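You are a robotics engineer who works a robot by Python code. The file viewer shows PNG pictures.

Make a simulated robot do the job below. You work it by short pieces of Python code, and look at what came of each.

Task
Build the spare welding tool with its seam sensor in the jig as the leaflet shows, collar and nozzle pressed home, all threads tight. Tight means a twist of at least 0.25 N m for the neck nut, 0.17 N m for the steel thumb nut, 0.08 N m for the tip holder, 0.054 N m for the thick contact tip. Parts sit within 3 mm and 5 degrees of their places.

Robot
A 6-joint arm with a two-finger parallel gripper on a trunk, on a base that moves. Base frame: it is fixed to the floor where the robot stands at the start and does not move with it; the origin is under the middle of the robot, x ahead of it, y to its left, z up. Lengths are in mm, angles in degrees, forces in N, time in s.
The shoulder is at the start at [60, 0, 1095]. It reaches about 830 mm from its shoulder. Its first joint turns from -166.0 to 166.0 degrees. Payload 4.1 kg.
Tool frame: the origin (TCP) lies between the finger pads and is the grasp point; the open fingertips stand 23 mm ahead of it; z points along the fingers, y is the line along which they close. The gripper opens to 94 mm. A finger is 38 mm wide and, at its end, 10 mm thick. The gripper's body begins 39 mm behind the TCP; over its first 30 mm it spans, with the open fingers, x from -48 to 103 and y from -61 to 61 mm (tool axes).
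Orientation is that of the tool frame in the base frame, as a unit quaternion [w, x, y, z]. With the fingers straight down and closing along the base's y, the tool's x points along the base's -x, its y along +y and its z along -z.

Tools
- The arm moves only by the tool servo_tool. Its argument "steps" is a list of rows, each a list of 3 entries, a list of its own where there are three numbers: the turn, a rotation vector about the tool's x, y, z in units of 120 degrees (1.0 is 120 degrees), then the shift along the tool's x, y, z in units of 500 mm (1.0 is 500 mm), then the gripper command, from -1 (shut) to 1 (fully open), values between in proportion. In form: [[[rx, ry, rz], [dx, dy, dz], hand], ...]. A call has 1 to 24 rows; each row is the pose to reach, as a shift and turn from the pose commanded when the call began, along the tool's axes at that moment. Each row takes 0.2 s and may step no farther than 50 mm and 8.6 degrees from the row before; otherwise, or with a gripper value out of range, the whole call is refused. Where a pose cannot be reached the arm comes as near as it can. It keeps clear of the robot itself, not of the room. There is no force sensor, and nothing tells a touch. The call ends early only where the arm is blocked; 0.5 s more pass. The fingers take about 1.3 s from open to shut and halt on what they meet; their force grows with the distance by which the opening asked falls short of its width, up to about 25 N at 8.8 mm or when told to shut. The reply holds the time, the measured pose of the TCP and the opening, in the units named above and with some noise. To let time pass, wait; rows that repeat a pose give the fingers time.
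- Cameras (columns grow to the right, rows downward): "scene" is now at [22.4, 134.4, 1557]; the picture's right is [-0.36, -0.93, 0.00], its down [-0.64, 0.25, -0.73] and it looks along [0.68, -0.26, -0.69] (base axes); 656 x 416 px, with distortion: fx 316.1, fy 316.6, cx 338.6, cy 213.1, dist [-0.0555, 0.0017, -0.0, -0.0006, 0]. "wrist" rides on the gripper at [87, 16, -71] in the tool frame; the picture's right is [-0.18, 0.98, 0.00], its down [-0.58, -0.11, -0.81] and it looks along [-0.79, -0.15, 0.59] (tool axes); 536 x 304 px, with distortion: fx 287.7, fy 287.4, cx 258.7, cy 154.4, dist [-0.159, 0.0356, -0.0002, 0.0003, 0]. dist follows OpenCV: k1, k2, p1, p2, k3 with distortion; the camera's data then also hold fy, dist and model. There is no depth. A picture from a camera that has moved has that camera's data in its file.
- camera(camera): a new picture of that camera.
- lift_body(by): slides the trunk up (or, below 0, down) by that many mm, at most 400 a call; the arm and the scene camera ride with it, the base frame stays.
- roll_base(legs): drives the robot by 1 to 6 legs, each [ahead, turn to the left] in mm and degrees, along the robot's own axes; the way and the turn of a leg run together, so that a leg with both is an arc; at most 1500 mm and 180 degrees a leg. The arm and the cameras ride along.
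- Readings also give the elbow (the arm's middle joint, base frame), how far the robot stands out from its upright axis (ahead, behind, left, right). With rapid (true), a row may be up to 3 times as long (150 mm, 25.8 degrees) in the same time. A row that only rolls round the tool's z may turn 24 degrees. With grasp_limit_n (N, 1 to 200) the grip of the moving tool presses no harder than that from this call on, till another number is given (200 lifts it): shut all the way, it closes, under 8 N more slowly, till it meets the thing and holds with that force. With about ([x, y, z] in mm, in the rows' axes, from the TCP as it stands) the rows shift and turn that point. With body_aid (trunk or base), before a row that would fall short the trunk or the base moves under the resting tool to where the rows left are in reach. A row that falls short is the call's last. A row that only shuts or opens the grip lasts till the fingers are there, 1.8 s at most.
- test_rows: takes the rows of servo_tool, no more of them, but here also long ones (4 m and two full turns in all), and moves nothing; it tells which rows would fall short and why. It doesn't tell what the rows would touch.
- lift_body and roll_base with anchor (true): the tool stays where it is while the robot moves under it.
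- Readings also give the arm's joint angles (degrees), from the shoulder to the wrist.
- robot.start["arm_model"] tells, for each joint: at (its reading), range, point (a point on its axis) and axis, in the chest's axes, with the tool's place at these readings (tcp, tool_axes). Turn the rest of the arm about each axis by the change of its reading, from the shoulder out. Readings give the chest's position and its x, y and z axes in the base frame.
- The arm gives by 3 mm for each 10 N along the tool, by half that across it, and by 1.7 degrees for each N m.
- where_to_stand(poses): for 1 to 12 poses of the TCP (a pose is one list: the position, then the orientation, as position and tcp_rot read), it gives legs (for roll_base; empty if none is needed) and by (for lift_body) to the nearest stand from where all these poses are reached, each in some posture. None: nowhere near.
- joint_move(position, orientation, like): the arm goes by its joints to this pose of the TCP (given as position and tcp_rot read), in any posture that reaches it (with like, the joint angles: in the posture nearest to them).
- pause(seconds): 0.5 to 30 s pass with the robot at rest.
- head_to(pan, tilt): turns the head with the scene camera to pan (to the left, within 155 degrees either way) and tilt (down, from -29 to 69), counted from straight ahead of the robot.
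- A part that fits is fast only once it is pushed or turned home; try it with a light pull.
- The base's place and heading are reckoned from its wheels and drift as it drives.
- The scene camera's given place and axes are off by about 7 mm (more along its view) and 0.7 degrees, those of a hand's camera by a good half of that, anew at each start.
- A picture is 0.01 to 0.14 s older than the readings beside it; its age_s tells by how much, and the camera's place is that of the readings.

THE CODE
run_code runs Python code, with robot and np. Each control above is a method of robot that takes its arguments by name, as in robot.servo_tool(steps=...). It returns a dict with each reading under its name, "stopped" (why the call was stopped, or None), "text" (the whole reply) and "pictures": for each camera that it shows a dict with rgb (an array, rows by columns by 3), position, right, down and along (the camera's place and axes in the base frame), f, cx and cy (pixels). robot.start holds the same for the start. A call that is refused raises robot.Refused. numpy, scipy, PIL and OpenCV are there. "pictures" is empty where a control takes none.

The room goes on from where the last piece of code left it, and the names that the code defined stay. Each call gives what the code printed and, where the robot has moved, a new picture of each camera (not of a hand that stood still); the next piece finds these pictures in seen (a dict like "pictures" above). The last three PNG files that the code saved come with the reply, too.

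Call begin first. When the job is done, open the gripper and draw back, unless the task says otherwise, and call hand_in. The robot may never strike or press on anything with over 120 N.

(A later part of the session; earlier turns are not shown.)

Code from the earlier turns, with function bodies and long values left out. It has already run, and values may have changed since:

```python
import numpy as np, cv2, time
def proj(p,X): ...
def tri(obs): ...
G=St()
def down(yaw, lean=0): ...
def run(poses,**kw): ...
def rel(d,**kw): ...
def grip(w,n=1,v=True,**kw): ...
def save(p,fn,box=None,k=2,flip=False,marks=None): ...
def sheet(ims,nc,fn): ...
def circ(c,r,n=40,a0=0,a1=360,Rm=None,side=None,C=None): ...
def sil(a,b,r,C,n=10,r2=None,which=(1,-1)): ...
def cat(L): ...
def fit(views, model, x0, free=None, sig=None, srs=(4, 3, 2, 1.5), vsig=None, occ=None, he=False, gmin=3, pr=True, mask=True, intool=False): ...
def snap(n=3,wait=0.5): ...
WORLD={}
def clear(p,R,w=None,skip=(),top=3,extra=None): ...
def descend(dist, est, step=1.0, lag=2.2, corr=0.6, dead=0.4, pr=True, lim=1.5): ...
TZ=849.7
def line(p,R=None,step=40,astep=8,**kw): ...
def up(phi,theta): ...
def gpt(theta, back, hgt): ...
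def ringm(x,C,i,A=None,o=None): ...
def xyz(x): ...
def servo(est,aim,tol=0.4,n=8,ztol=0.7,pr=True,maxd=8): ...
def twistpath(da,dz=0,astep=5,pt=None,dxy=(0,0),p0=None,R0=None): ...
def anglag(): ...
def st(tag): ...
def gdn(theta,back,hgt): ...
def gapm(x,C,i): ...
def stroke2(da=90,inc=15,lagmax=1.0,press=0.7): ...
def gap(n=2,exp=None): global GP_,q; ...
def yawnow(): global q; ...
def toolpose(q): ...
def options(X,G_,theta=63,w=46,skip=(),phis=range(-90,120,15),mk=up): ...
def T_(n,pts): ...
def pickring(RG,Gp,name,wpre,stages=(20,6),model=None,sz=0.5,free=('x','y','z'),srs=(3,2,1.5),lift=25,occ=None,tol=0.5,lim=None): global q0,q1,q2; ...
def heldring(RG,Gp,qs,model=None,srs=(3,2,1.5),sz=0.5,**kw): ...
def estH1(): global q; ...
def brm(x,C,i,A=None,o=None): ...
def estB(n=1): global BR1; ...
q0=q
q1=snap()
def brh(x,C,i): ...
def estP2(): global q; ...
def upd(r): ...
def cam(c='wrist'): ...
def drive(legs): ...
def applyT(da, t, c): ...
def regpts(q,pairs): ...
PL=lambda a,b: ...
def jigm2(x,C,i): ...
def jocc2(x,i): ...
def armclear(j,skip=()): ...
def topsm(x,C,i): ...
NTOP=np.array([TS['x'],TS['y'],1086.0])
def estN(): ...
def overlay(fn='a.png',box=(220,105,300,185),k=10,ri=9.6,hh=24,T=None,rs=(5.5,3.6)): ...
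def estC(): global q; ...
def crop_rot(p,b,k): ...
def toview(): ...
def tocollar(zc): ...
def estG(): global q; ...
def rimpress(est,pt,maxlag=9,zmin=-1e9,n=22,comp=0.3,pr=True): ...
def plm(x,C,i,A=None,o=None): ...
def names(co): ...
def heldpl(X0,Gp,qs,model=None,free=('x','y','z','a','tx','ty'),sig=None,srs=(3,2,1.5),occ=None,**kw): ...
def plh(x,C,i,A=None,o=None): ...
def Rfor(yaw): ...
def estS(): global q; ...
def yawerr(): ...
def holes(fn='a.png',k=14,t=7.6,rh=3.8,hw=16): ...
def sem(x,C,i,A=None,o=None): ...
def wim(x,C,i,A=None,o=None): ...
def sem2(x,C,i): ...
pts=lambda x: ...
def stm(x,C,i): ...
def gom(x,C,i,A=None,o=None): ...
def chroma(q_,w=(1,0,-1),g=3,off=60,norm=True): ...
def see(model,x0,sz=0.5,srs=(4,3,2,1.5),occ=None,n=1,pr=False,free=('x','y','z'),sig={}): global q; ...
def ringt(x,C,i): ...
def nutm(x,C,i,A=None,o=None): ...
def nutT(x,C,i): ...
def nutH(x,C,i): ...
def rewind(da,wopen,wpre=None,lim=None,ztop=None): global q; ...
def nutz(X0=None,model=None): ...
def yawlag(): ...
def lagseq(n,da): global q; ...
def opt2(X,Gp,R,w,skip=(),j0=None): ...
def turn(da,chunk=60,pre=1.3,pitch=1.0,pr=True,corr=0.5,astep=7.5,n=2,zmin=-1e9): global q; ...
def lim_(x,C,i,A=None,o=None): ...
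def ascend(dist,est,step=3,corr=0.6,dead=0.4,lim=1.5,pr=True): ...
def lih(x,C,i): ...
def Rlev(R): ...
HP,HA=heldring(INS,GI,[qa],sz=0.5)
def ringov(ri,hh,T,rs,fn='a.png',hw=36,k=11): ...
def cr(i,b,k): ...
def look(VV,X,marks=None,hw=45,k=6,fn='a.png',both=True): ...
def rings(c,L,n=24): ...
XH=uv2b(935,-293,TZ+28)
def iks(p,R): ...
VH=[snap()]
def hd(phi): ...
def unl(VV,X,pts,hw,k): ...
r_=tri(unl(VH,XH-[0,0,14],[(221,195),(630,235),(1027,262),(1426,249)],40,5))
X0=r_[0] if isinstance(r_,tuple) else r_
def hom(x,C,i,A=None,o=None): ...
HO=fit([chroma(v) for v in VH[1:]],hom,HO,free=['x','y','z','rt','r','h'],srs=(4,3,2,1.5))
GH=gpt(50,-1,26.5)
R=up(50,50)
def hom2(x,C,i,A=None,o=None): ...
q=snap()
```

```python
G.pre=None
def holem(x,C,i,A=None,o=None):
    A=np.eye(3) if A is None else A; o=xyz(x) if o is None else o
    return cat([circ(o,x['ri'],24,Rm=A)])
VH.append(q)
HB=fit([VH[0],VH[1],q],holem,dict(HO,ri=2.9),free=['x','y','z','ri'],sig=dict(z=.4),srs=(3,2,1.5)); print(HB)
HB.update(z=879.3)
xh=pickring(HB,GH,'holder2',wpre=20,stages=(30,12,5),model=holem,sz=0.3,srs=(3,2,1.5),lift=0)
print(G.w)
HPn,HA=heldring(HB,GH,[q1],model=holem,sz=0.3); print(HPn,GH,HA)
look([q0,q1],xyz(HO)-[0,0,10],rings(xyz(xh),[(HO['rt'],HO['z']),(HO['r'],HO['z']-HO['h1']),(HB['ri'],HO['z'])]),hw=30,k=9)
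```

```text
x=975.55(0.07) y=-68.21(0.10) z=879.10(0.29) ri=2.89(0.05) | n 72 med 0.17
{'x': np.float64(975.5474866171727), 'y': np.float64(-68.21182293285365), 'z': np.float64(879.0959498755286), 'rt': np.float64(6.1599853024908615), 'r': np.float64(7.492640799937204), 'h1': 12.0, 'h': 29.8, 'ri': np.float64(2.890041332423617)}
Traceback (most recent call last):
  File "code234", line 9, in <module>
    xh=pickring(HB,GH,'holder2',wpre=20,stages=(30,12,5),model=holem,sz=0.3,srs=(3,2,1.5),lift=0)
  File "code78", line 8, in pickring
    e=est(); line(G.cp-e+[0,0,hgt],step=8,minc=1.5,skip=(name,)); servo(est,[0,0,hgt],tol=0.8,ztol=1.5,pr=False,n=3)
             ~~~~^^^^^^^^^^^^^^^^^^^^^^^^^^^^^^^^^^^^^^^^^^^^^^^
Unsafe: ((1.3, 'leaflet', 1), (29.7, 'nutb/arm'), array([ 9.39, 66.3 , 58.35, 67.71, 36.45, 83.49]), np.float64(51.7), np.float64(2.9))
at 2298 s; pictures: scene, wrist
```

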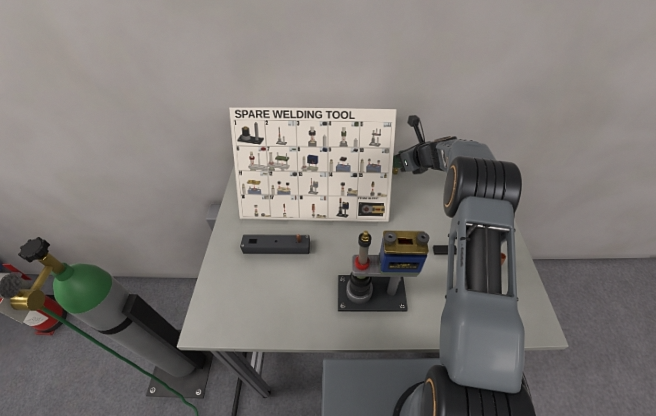

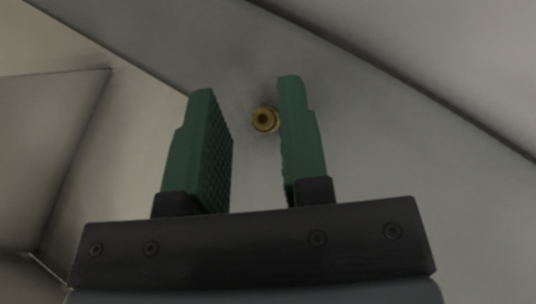

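```python
R=up(50,50); P0=xyz(HB)-R@GH
for hg,bk in [(25,12),(12,10),(12,0),(5,0),(0,0)]: print(hg,bk,clear(P0+[0,0,hg]-hd(50)*bk,R,26,skip=('holder2',),top=2))
line(P0+[0,0,22]-hd(50)*10,step=10,minc=1.5,skip=('holder2',))
xh=pickring(HB,GH,'holder2',wpre=20,stages=(10,4),model=holem,sz=0.3,srs=(3,2,1.5),lift=0)
print(G.w)
HPn,HA=heldring(HB,GH,[q1],model=holem,sz=0.3); print(HPn,GH,HA)
look([q0,q1],xyz(HO)-[0,0,10],rings(xyz(xh),[(HO['rt'],HO['z']),(HO['r'],HO['z']-HO['h1']),(HB['ri'],HO['z'])]),hw=30,k=9)
```

```text
25 12 [(6.9, 'leaflet'), (8.5, 'wedge')]
12 10 [(7.1, 'leaflet'), (7.3, 'wedge')]
12 0 [(5.0, 'leaflet'), (5.9, 'wedge')]
5 0 [(5.9, 'wedge'), (6.9, 'leaflet')]
0 0 [(2.8, 'table'), (5.9, 'wedge')]
at [ 0.47 -0.41  0.05] [975.05 -68.34 879.32]
grip p [972.41 -72.72 881.5 ] yaw -129.9 w 15.3 e [ 0.59  0.63 -2.31] ea [0.34 0.2  0.05] j [ 9.2 70.5 55.5 69.7 36.  81.5]
15.3
x=0.58(0.11) y=-0.17(0.19) z=0.03(0.30) | n 24 med 0.26
[2.12 0.55 6.5 ] [1.94 0.   6.33] [ 0.77 -0.01 -0.64]
at 2311 s; pictures: scene, wrist, a.png
```

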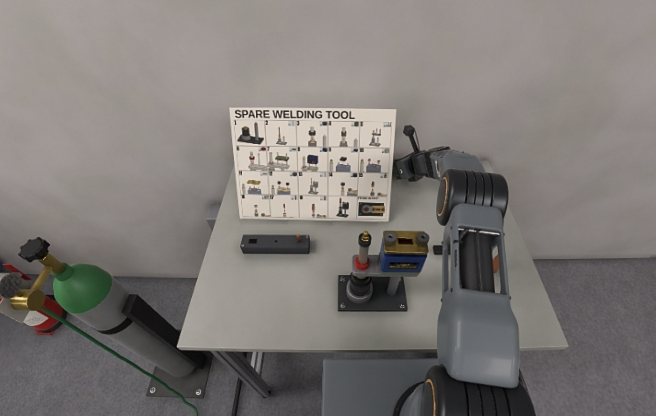

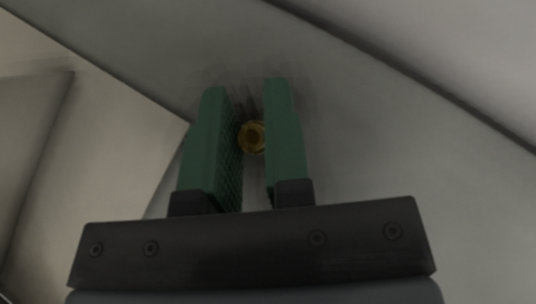

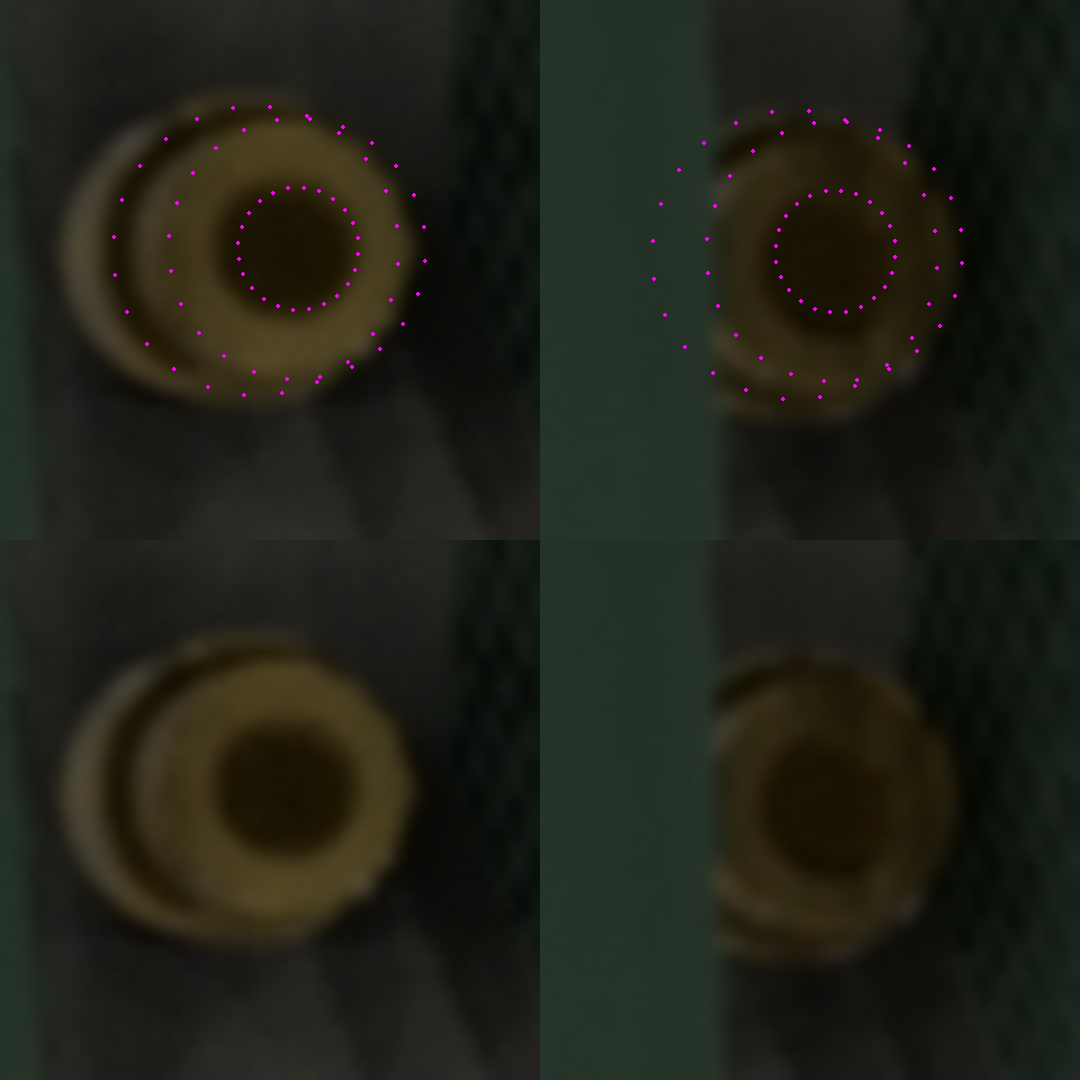

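```python
rel([0,0,8],step=4,v=False)
line(G.cp+[0,0,22]-hd(50)*15,step=10,minc=1.5); q2=snap()
line(G.cp+[0,0,50]-hd(60)*90,step=25,minc=1.5); q3=snap()
print(G.w)
def lookh(qs,P,L=None,hw=26,k=10,fn='a.png',gain=1.6):
    ims=[]
    for m in ([1,0] if L else [0]):
        for v in qs:
            c_=v['P']+v['Rt']@P; A=v['Rt']@G.AH
            pp=proj(v,c_[None])[0].round().astype(int); b_=(pp[0]-hw,pp[1]-hw,pp[0]+hw,pp[1]+hw)
            v2=dict(v); v2['rgb']=np.clip(v['rgb'].astype(float)*gain,0,255).astype(np.uint8)
            mk_=proj(v,np.concatenate([circ(c_+A[:,2]*dz,r_,28,Rm=A)[0] for r_,dz in L])) if m else None
            ims.append(save(v2,None,b_,k=k,flip=True,marks=mk_))
    sheet(ims,len(qs),fn)
for ri in (3.1,3.3,3.5):
    HPn,HA=heldring(dict(HB,ri=ri),GH,[q2,q3],model=holem,sz=0.3); print(ri,HPn)
lookh([q1,q2,q3],HPn,[(3.3,0),(6.3,0),(8.2,-12)])
```

```text
15.3
x=0.39(0.09) y=-0.38(0.11) z=-0.00(0.30) | n 45 med 0.20
3.1 [1.92 0.54 6.3 ]
x=0.19(0.08) y=-0.19(0.10) z=0.02(0.30) | n 43 med 0.27
3.3 [1.95 0.27 6.3 ]
x=-0.04(0.08) y=-0.12(0.08) z=0.02(0.30) | n 40 med 0.05
3.5 [1.88 0.05 6.23]
at 2315 s; pictures: scene, wrist, a.png
```

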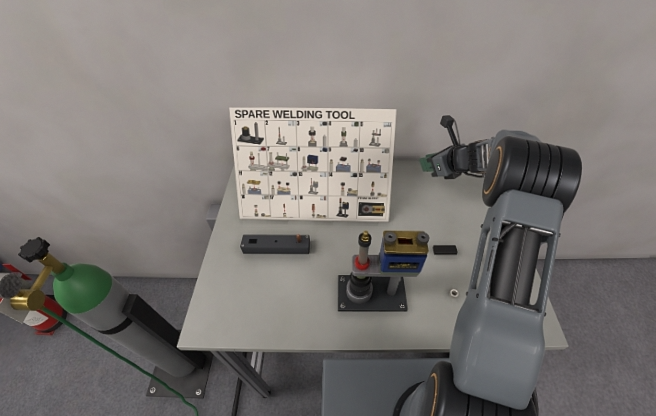

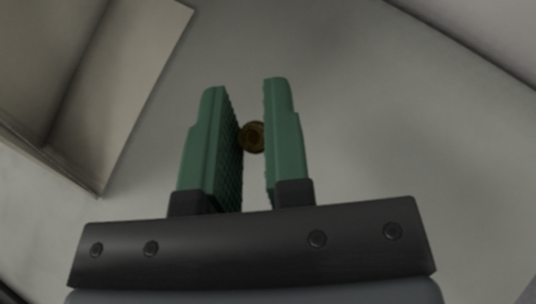

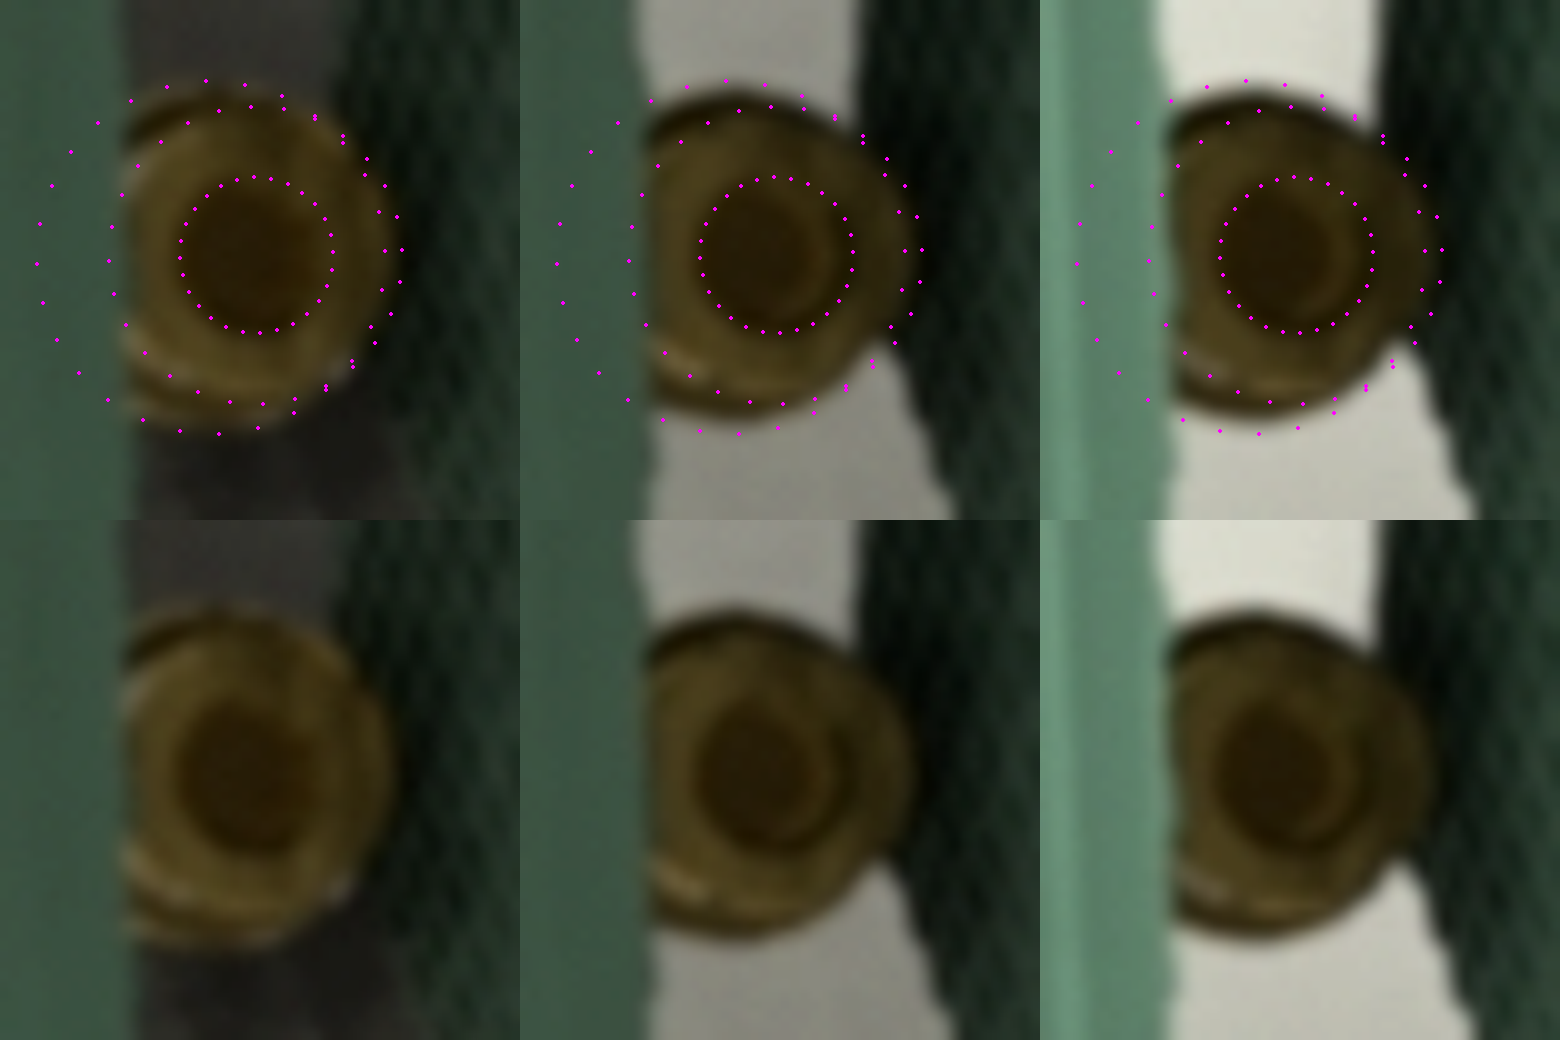

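```python
HP=np.array([1.9,0.18,6.27]); SCT1=NTOP+[0,0.2,0]
line([800,-190,1120],Rlev(up(70,50)),step=40,minc=8)
R=Rlev(up(105,50))
line(NTOP+[40,-30,110]-R@HP,R,step=40,minc=8)
line(NTOP+[0,0,55]-R@HP,R,step=20,minc=8)
e=servo(estS,[0,0,50],tol=0.35,pr=True); print(G.j,G.w)
q=snap()
def ovl(T,L,LH,hw=36,k=10,gain=1.4,fn='a.png'):
    c_=q['P']+q['Rt']@HP; pp=proj(q,c_[None])[0].round().astype(int); b_=(pp[0]-hw,pp[1]-hw,pp[0]+hw,pp[1]+hw)
    v2=dict(q); v2['rgb']=np.clip(q['rgb'].astype(float)*gain,0,255).astype(np.uint8)
    sheet([save(v2,None,b_,k=k,marks=proj(q,np.concatenate([circ(np.array([T[0],T[1],z_]),r_,20)[0] for r_,z_ in L]+[circ(c_+[0,0,dz],r_,40)[0] for r_,dz in LH]))),save(v2,None,b_,k=k)],2,fn)
ovl(NTOP,[(12,1079),(12,1065)],[(3.4,0),(8,-12)])
```

```text
servo [-0.06  3.37  5.95]
  servo [ 0.36  0.66 -0.04]
  servo [-0.96 -1.   -1.54]
  servo [ 1.31 -1.51  0.38]
  servo [-0.41  0.23 -0.08]
  servo [ 0.34  0.53 -1.03]
  servo [ 0.47 -0.29  0.98]
  servo [-0.57 -0.4   0.23]
  servo [-0.55 -0.4   0.23]
[  4.3  -8.3   0.  132.   52.8  73.3  60.1] 15.3
at 2328 s; pictures: scene, wrist, a.png
```

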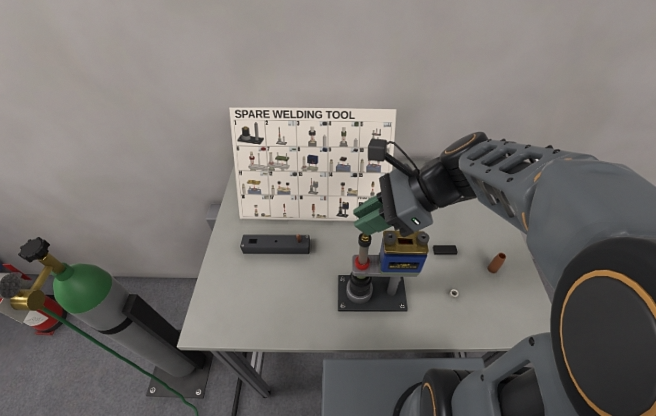

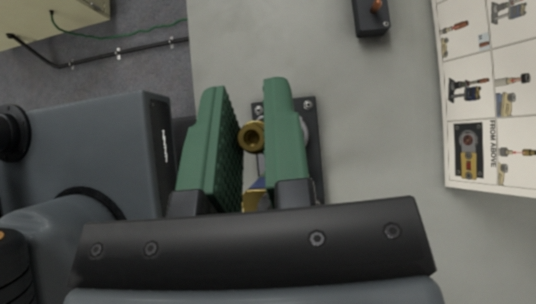

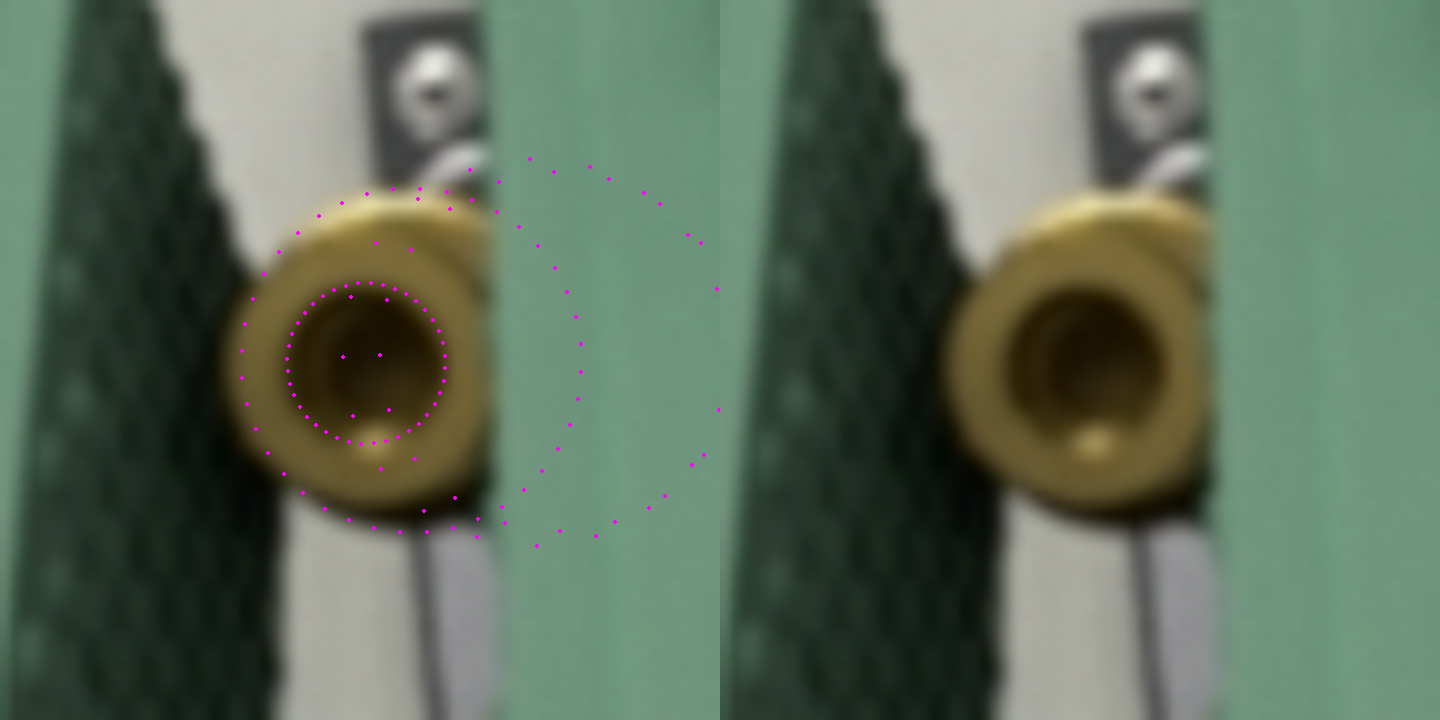

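```python
p_al=G.cp.copy()
line(G.cp-hd(105)*20+hd(195)*4,step=10,minc=5); q=snap(); qv1=q
look([q],NTOP,rings(NTOP,[(12,1079),(4.5,1096),(7,1079)]),hw=32,k=10)
x=fit([q],ringm,dict(x=NTOP[0],y=NTOP[1],z=1079.2,r=12,h=14,bot=0),free=['x','y','z'],sig=dict(z=.3),srs=(3,2,1.5))
print(xyz(x)-NTOP)
```

```text
x=537.73(0.14) y=-38.71(0.29) z=1079.20(0.30) | n 15 med 0.09
[ 0.67 -0.34 -6.8 ]
at 2330 s; pictures: scene, wrist, a.png
```

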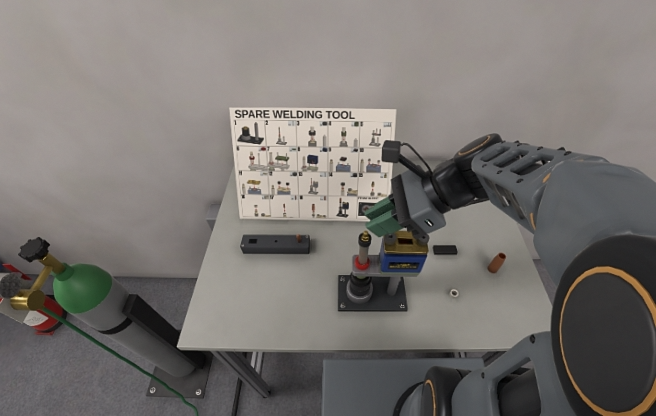

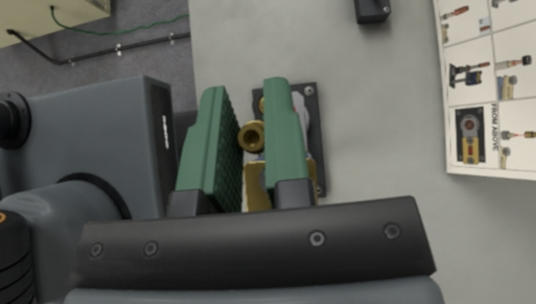

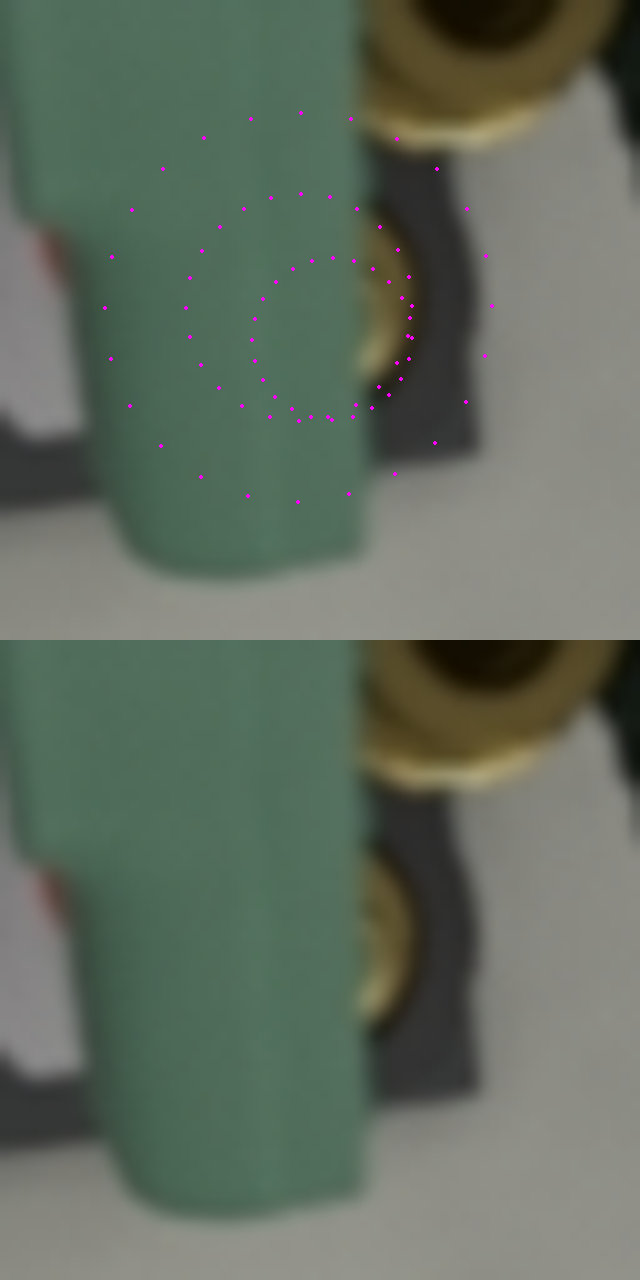

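```python
line(G.cp+hd(15)*11-hd(105)*3,step=10,minc=5); q=snap(); qv2=q
look([q],NTOP,rings(NTOP,[(12,1079),(4.5,1096),(7,1079)]),hw=32,k=10)
def ntm(x,C,i):
    o=xyz(x); return cat([circ(o,7.1,30),circ(o+[0,0,16.7],4.3,16)])
x=fit([q],lambda x,C,i:cat([circ(xyz(x),x['r'],30)]),dict(x=NTOP[0],y=NTOP[1],z=1079.,r=7.1),free=['x','y','r'],srs=(3,2,1.5))
print(xyz(x)-NTOP)
```

```text
x=537.07(0.16) y=-38.28(0.13) r=6.91(0.10) | n 26 med 0.31
[ 0.01  0.08 -7.  ]
at 2331 s; pictures: scene, wrist, a.png
```

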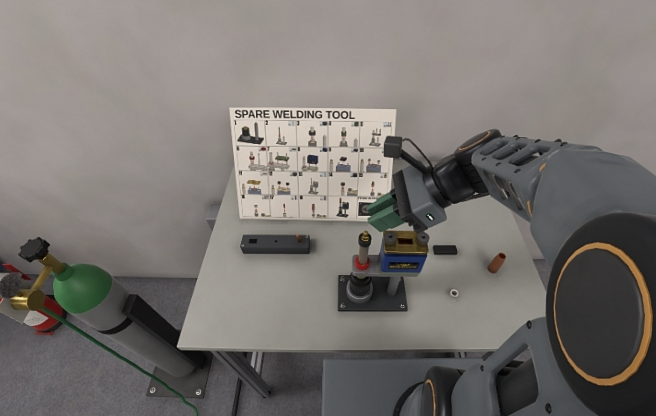

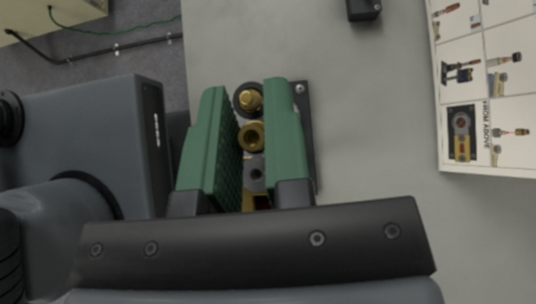

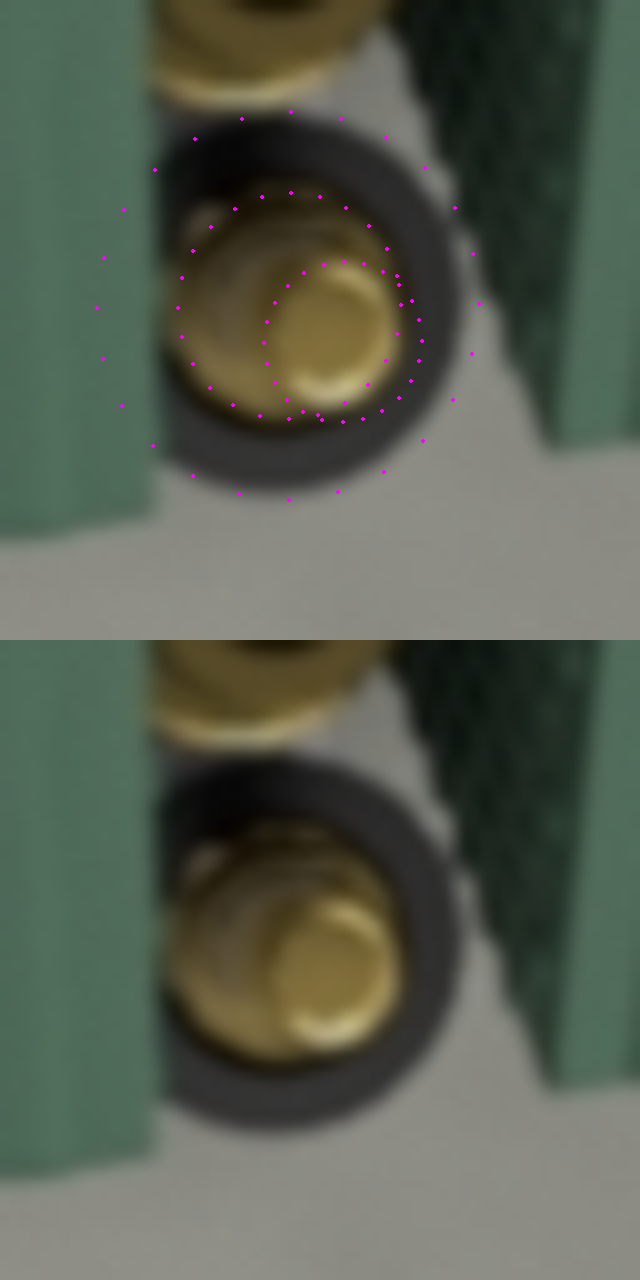

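```python
x=fit([qv2],lambda x,C,i:cat([circ(xyz(x),x['r'],48)]),dict(x=NTOP[0]+.7,y=NTOP[1],z=1079.,r=11.9),free=['x','y','r'],srs=(2,1.5),sig=dict(r=.1)); print(xyz(x)-NTOP)
x2=fit([qv2],lambda x,C,i:cat([circ(xyz(x),x['r'],24)]),dict(x=NTOP[0]+.7,y=NTOP[1],z=1095.7,r=4.1),free=['x','y','r'],srs=(2,1.5),sig=dict(r=.2)); print(xyz(x2)-NTOP)
SCT1=NTOP+[0.65,-0.1,0]
line(p_al,step=10,minc=5)
e=servo(estS,[0,0,43],tol=0.4,pr=True,maxd=10); print(G.w)
```

```text
x=537.97(0.15) y=-38.43(0.10) r=11.86(0.07) | n 25 med 0.12
[ 0.91 -0.06 -7.  ]
x=538.00(0.14) y=-38.70(0.10) r=4.11(0.09) | n 24 med 0.09
[ 0.95 -0.33  9.7 ]
  servo [-0.84 -0.06  5.59]
  servo [-0.1   0.43  1.27]
  servo [-1.08  0.45  1.22]
  servo [ 0.21 -0.45 -0.35]
  servo [ 0.13 -0.47 -0.05]
  servo [0.15 0.45 0.23]
  servo [0.17 0.47 0.23]
  servo [ 0.14 -0.09 -1.15]
  servo [-0.04 -0.77  0.82]
15.3
at 2340 s; pictures: scene, wrist
```

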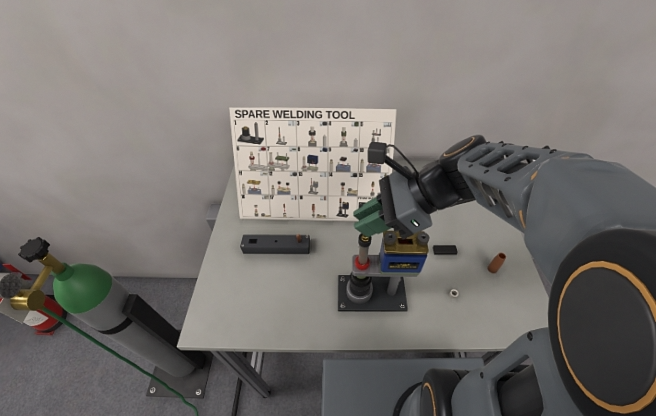

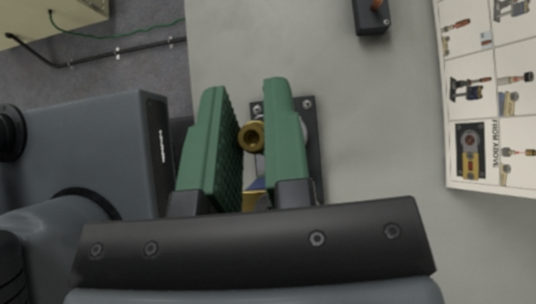

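```python
SCT1=NTOP+[0.8,-0.1,0]
ok=descend(12,estS,step=1.0,lag=2.6)
print(G.w,anglag())
HPn,_=heldring(dict(HB,ri=3.5),GH,[snap()],model=holem,sz=0.3); print(HPn,HP)
```

```text
e [ 0.18 -0.71 42.24] lag -0.55 cmd [ 0.    0.47 -1.  ] w 15.3
  e [ 0.91 -1.09 41.07] lag -0.71 cmd [ 0.   0.9 -2. ] w 15.3
  e [ 0.65  0.34 39.94] lag -0.84 cmd [-0.54  1.5  -3.  ] w 15.3
  e [ 0.67  0.34 39.94] lag 0.16 cmd [-0.93  1.5  -4.  ] w 15.3
  e [-0.69  1.12 38.81] lag 0.03 cmd [-1.33  1.5  -5.  ] w 15.3
  e [-0.69  1.12 38.81] lag 1.03 cmd [-0.92  0.83 -6.  ] w 15.3
  e [-0.53  0.19 37.77] lag 0.99 cmd [-0.5   0.16 -7.  ] w 15.3
  e [-0.31 -0.26 36.21] lag 0.43 cmd [-0.19  0.16 -8.  ] w 15.3
  e [-0.13 -1.05 34.66] lag -0.12 cmd [-0.19  0.16 -9.  ] w 15.3
  e [-0.49  0.18 33.14] lag -0.64 cmd [ -0.19   0.79 -10.  ] w 15.3
  e [ 0.74  0.25 33.04] lag 0.26 cmd [  0.11   0.79 -11.  ] w 15.3
  e [ 0.1   0.43 31.38] lag -0.40 cmd [ -0.34   0.79 -12.  ] w 15.3
15.3 [-0.09 -0.03  0.07]
x=-0.18(0.09) y=-0.27(0.09) z=-0.03(0.30) | n 22 med 0.16
[1.72 0.04 6.1 ] [1.9  0.18 6.27]
at 2353 s; pictures: scene, wrist
```

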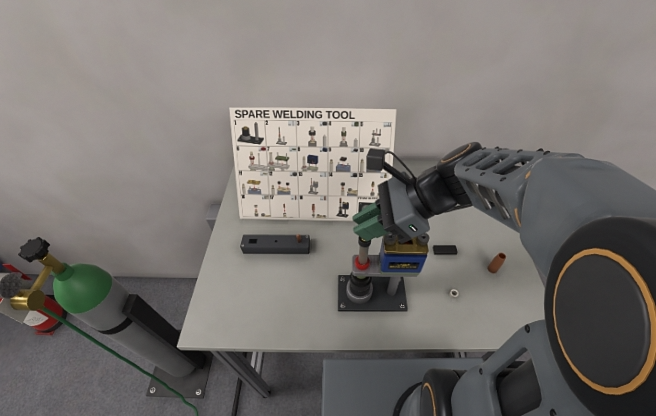

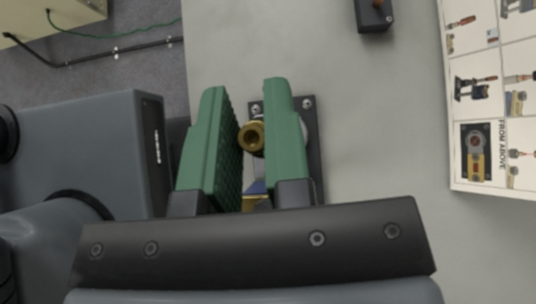

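```python
ok=descend(9,estS,step=1.0,lag=2.4)
print(G.w,anglag())
HPn,_=heldring(dict(HB,ri=3.5),GH,[snap()],model=holem,sz=0.3); print(HPn,HP)
lookh([q],HP,[(3.4,0),(8,-12)])
```

```text
e [-0.13  0.44 29.17] lag -1.24 cmd [ 0.   -0.25 -1.  ] w 15.3
  e [-0.79  0.02 28.2 ] lag -1.22 cmd [ 0.   -0.52 -2.  ] w 15.3
  e [-0.39  0.09 28.2 ] lag -0.22 cmd [ 0.47 -0.52 -3.  ] w 15.3
  e [-0.25  0.1  27.82] lag 0.41 cmd [ 0.47 -0.52 -4.  ] w 15.3
  e [-0.21  0.23 28.28] lag 1.87 cmd [ 0.47 -0.52 -5.  ] w 15.3
  e [ 0.4  -0.12 27.78] lag 2.37 cmd [ 0.47 -0.52 -6.  ] w 15.3
  e [ 0.31  0.03 27.68] lag 3.26 cmd [ 0.23 -0.52 -7.  ] w 15.3
  lagging: stop
15.3 [ 0.17 -0.02  0.1 ]
x=-0.21(0.09) y=-0.22(0.08) z=-0.04(0.30) | n 22 med 0.14
[ 1.72 -0.02  6.12] [1.9  0.18 6.27]
at 2360 s; pictures: scene, wrist, a.png
```

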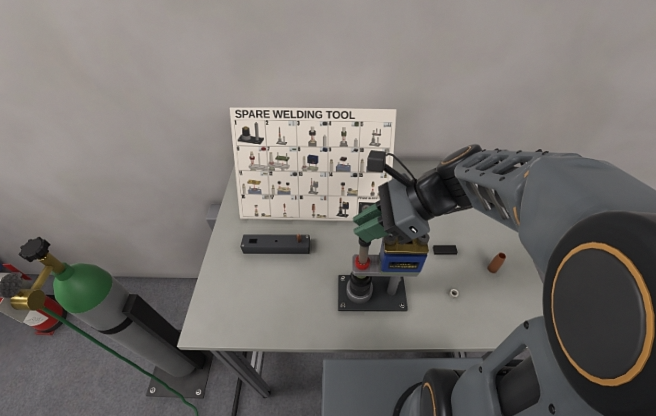

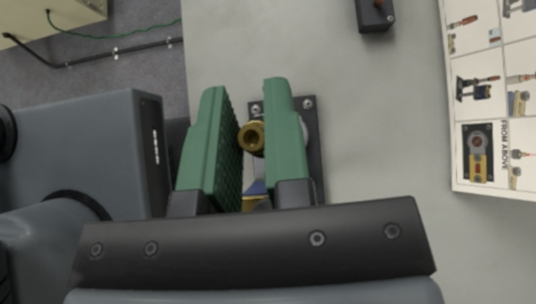

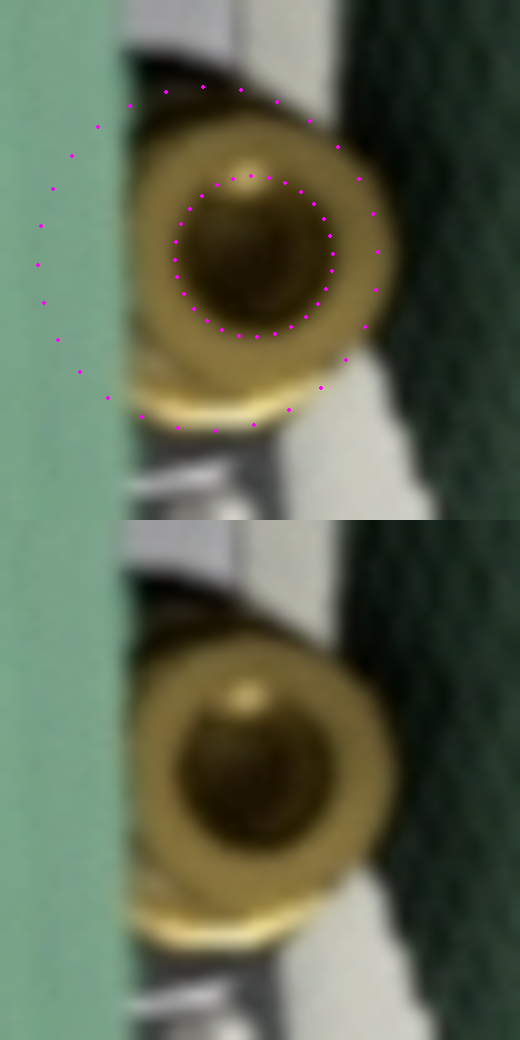

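```python
rel([0,0,3],v=False); print(estS())
grip(26,v=False); qa=snap()
rel([0,0,15],step=5,v=False)
WORLD['tholder']=('c',NTOP[0],NTOP[1],8.1,1079,1114.5)
line(G.cp+[0,0,30],step=10,minc=2); qb=snap()
line([NTOP[0],NTOP[1],1175],up(105,20),step=20,minc=5); qc=snap()
line([NTOP[0],NTOP[1],1170],down(285),step=20,minc=5); qd=snap(); print(G.j)
VT=[qa,qb,qc,qd]
run(twistpath(130,0,astep=20,pt=np.zeros(3))); VT.append(snap())
run(twistpath(130,0,astep=20,pt=np.zeros(3))); VT.append(snap()); print(G.j)
look(VT[1:],NTOP+[0,0,15],rings(NTOP,[(3.4,1114),(8,1102),(8,1084),(12,1079)]),hw=36,k=5)
```

```text
[-0.18 -0.12 27.88]
[-22.8 -10.6   0.  117.3   0.   73.2 111.3]
[ -22.9  -10.5    0.   117.3    0.    73.1 -148.5]
at 2374 s; pictures: scene, wrist, a.png
```

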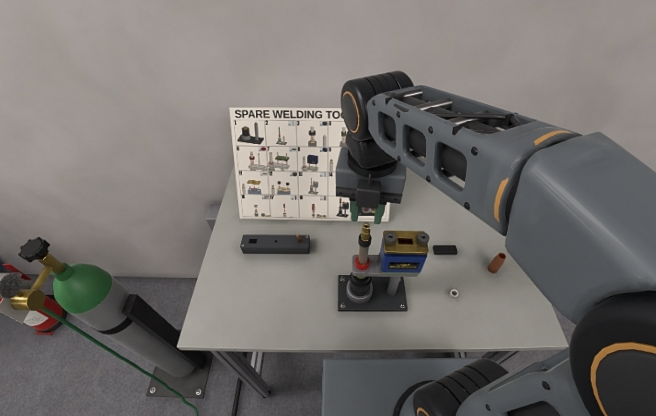

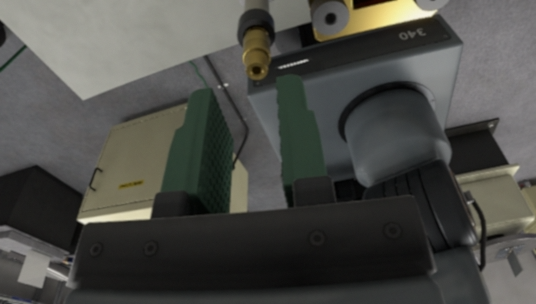

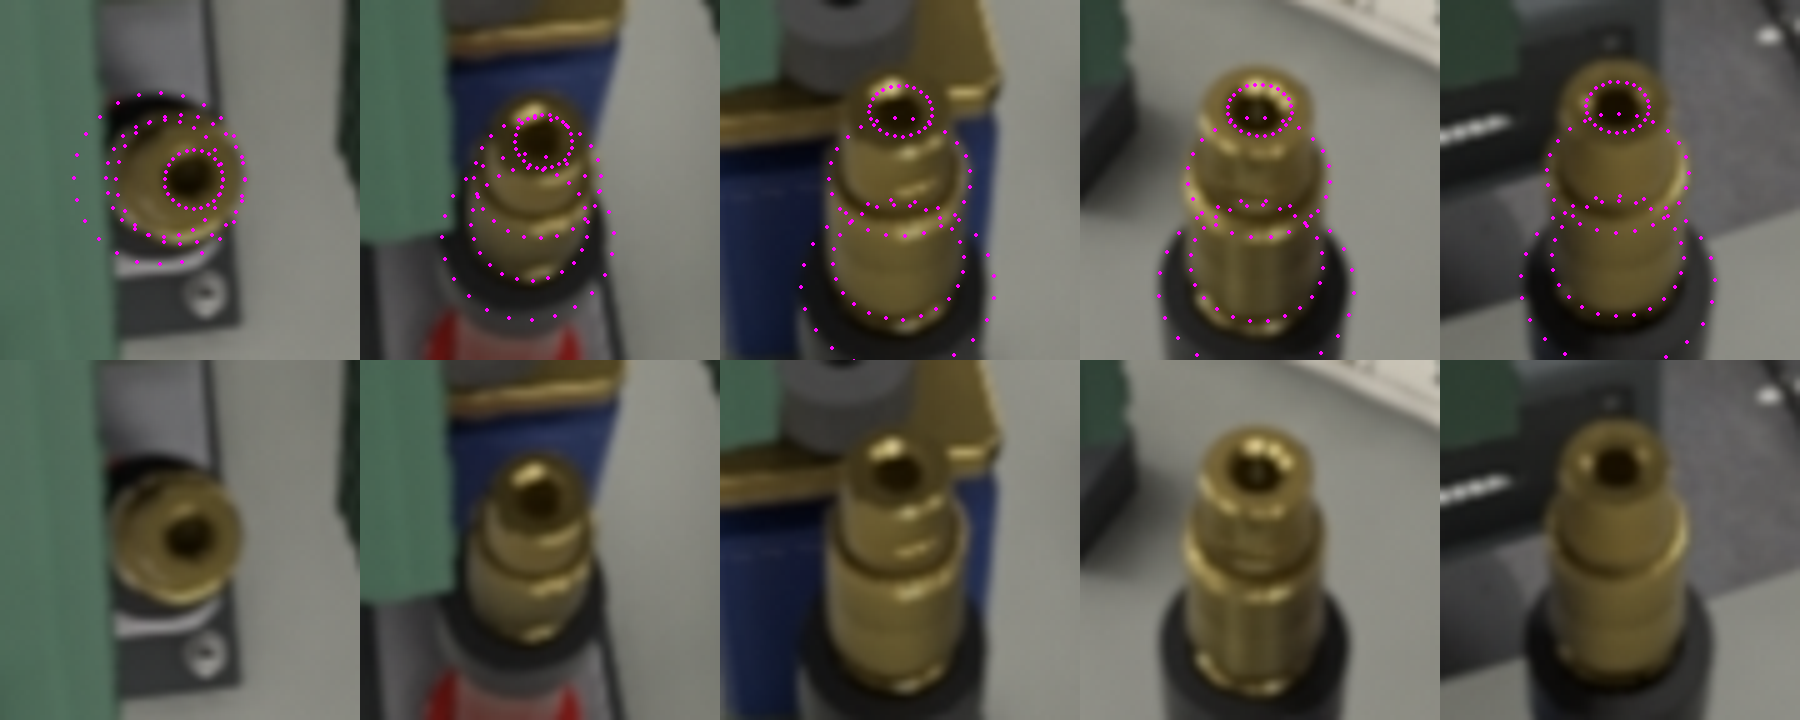

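```python
HP=np.array([0,0.1,-2.4]); SCT1=NTOP+[0.2,0,0]; HA=np.array([0,0,-1.]); G.AH=np.diag([-1.,1,-1])
R=down(185)
line(SCT1+[0,0,28+30]-R@HP,R,step=15,minc=2,skip=('tholder',)); servo(estS,[0,0,58],tol=0.6,ztol=1.5,pr=False,n=3)
line(G.cp-[0,0,28],step=8,minc=2,skip=('tholder','lhead')); e=servo(estS,[0,0,28],tol=0.45,ztol=0.7,pr=False,n=5); print(e)
qa=snap(); grip(20,v=False); grip(0,grasp_limit_n=200); qb=snap(); print(estS())
e=turn(-300,chunk=60,pre=1.2,pitch=1.0,zmin=20)
qc=snap()
look([qa,qb,qc],NTOP+[0,0,15],rings(NTOP,[(3.4,1114),(8,1103),(8,1084),(12,1079)]),hw=56,k=5)
```

```text
[ 0.24 -0.18  0.51]
grip p [ 538.85  -37.99 1111.2 ] yaw -175.2 w 15.1 e [ 0.92  1.67 -1.28] ea [ 0.12 -0.11 -0.15] j [ -22.5   -7.7  124.7    0.    62.9 -148.8]
[ 0.57 -0.46 27.84]
  yaw 125 [ 0.11 -0.68 27.63] cmd [ 0.39 -1.4  27.38] lag -0.18 -0.14 w 15.1
  yaw 65 [-0.18 -0.59 27.24] cmd [ 0.39 -1.06 26.27] lag -0.32 -0.25 w 15.1
  yaw 5 [-0.41  0.35 27.23] cmd [ 0.39 -0.76 25.87] lag -0.04 -0.08 w 15.1
  yaw -55 [ 0.26  0.71 26.94] cmd [ 0.39 -0.76 25.86] lag -0.02 -0.03 w 15.1
  yaw -115 [ 0.31  0.26 26.81] cmd [ 0.39 -1.12 25.57] lag -0.32 -0.35 w 15.1
at 2398 s; pictures: scene, wrist, a.png
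```

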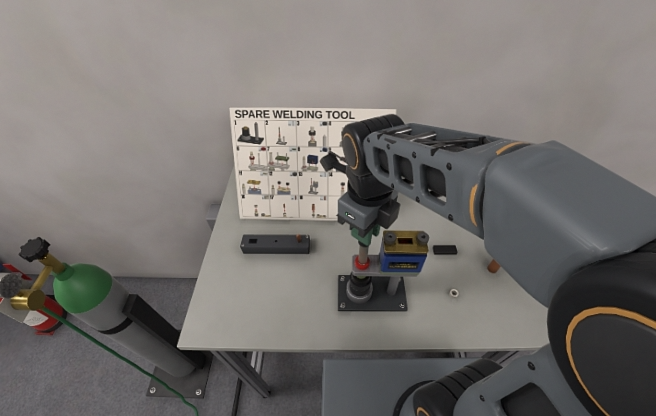

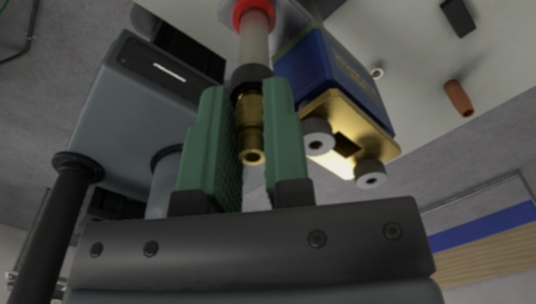

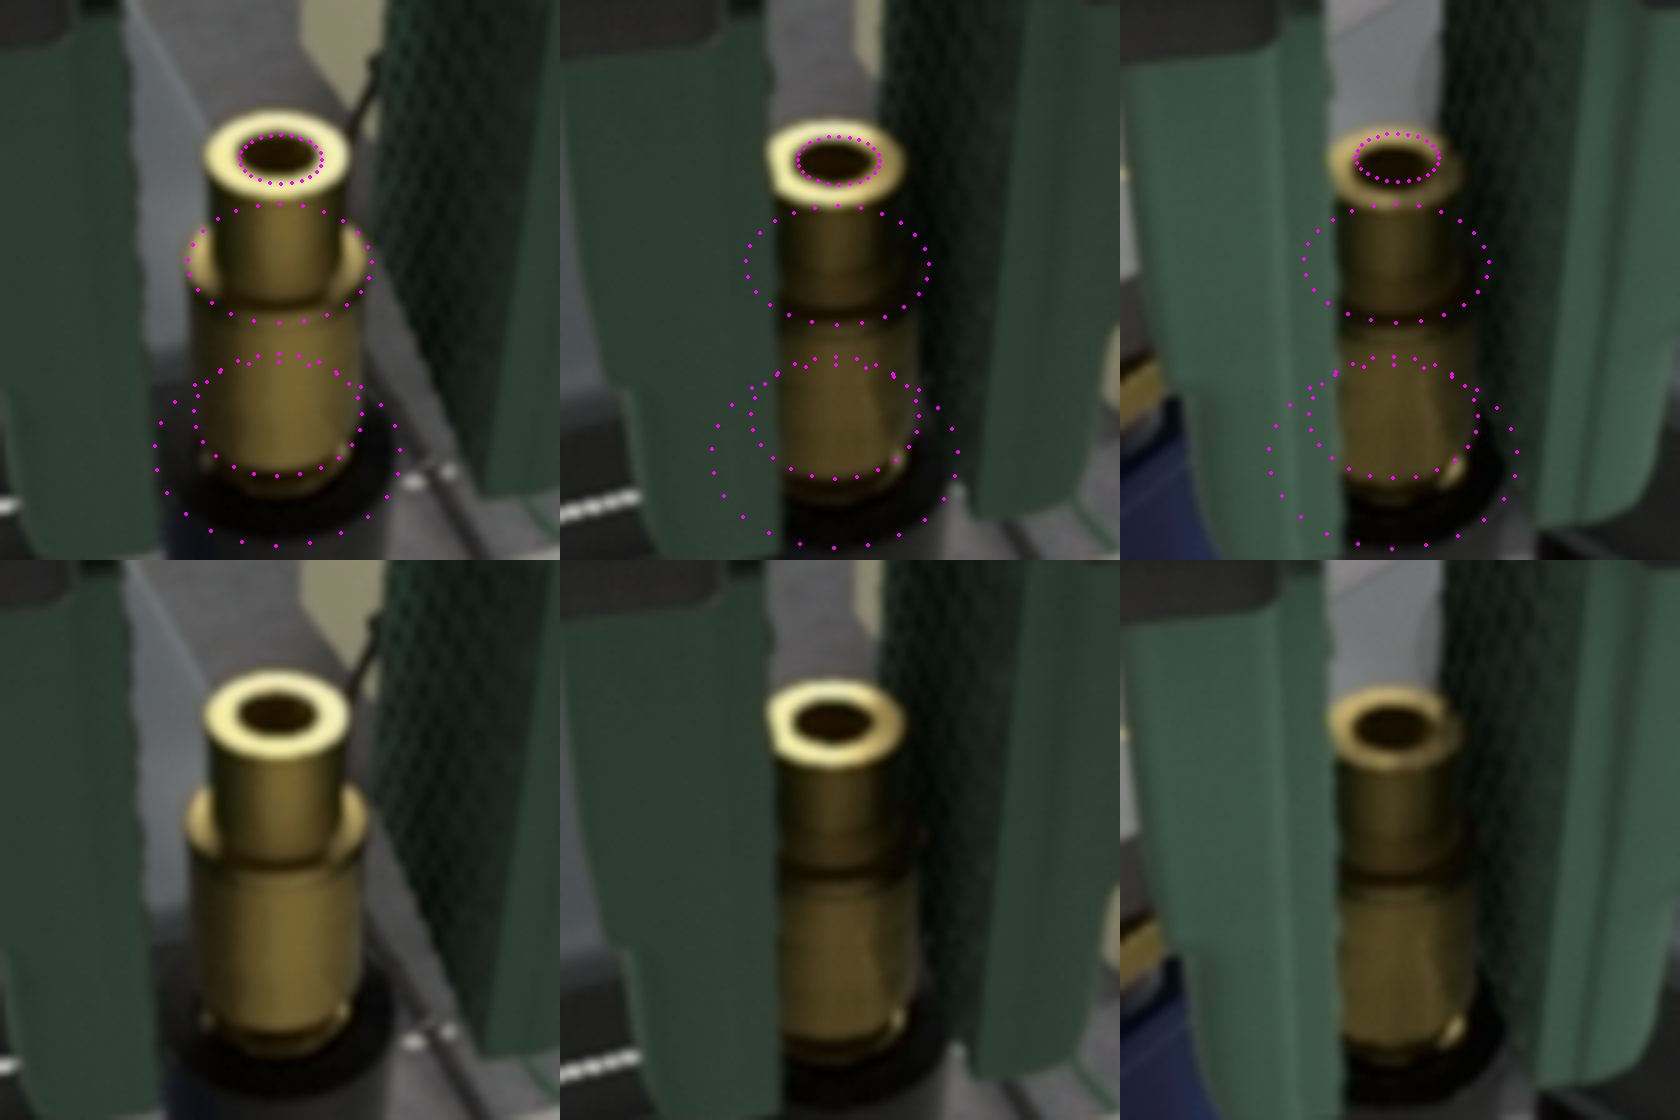

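```python
def topm(x,C,i):
    o=xyz(x); return cat([circ(o,x['ri'],20),circ(o,x['rt'],20,side=(120,240),C=C)])
def topz():
    c_=q['P']+q['Rt']@HP
    x=fit([q],topm,dict(x=SCT1[0],y=SCT1[1],z=c_[2],ri=3.3,rt=5.9),free=['x','y','z'],sig=dict(x=.15,y=.15),srs=(4,3,2,1.5),pr=False); return xyz(x)-SCT1
q=qb; print('start',topz())
for k in range(3):
    rewind(300,24); print('top',topz())
    e=turn(-300,chunk=75,pre=1.2,pitch=1.0,zmin=21,pr=False); print(k,e,G.ws,'lag',yawlag())
    if np.ptp(G.ws)>0.15: break
q=snap(); lookh([q],HP,[(3.4,0),(8,-11),(8,-30)],hw=60,k=5,gain=1.2)
```

```text
start [-0.05 -0.33 27.88]
regripped [ 0.81 -0.02 26.33] w 15.0 j7 -148.9
top [-0.   -0.02 25.52]
0 [-0.55  0.61 25.3 ] [15.0, 15.0, 15.0, 15.0, 15.0] lag -0.15812522967282927
regripped [-0.69 -0.47 25.26] w 15.1 j7 -148.7
top [ 0.    0.02 24.83]
1 [-0.49 -0.93 24.12] [15.1, 15.1, 15.1, 15.1, 15.1] lag -0.3162272578564337
regripped [ 0.18  0.03 23.69] w 14.9 j7 -148.8
top [-0.   -0.01 24.  ]
2 [ 0.62  0.24 22.36] [14.9, 14.9, 14.9, 14.9, 14.9] lag -0.31622673070925256
at 2460 s; pictures: scene, wrist, a.png
```

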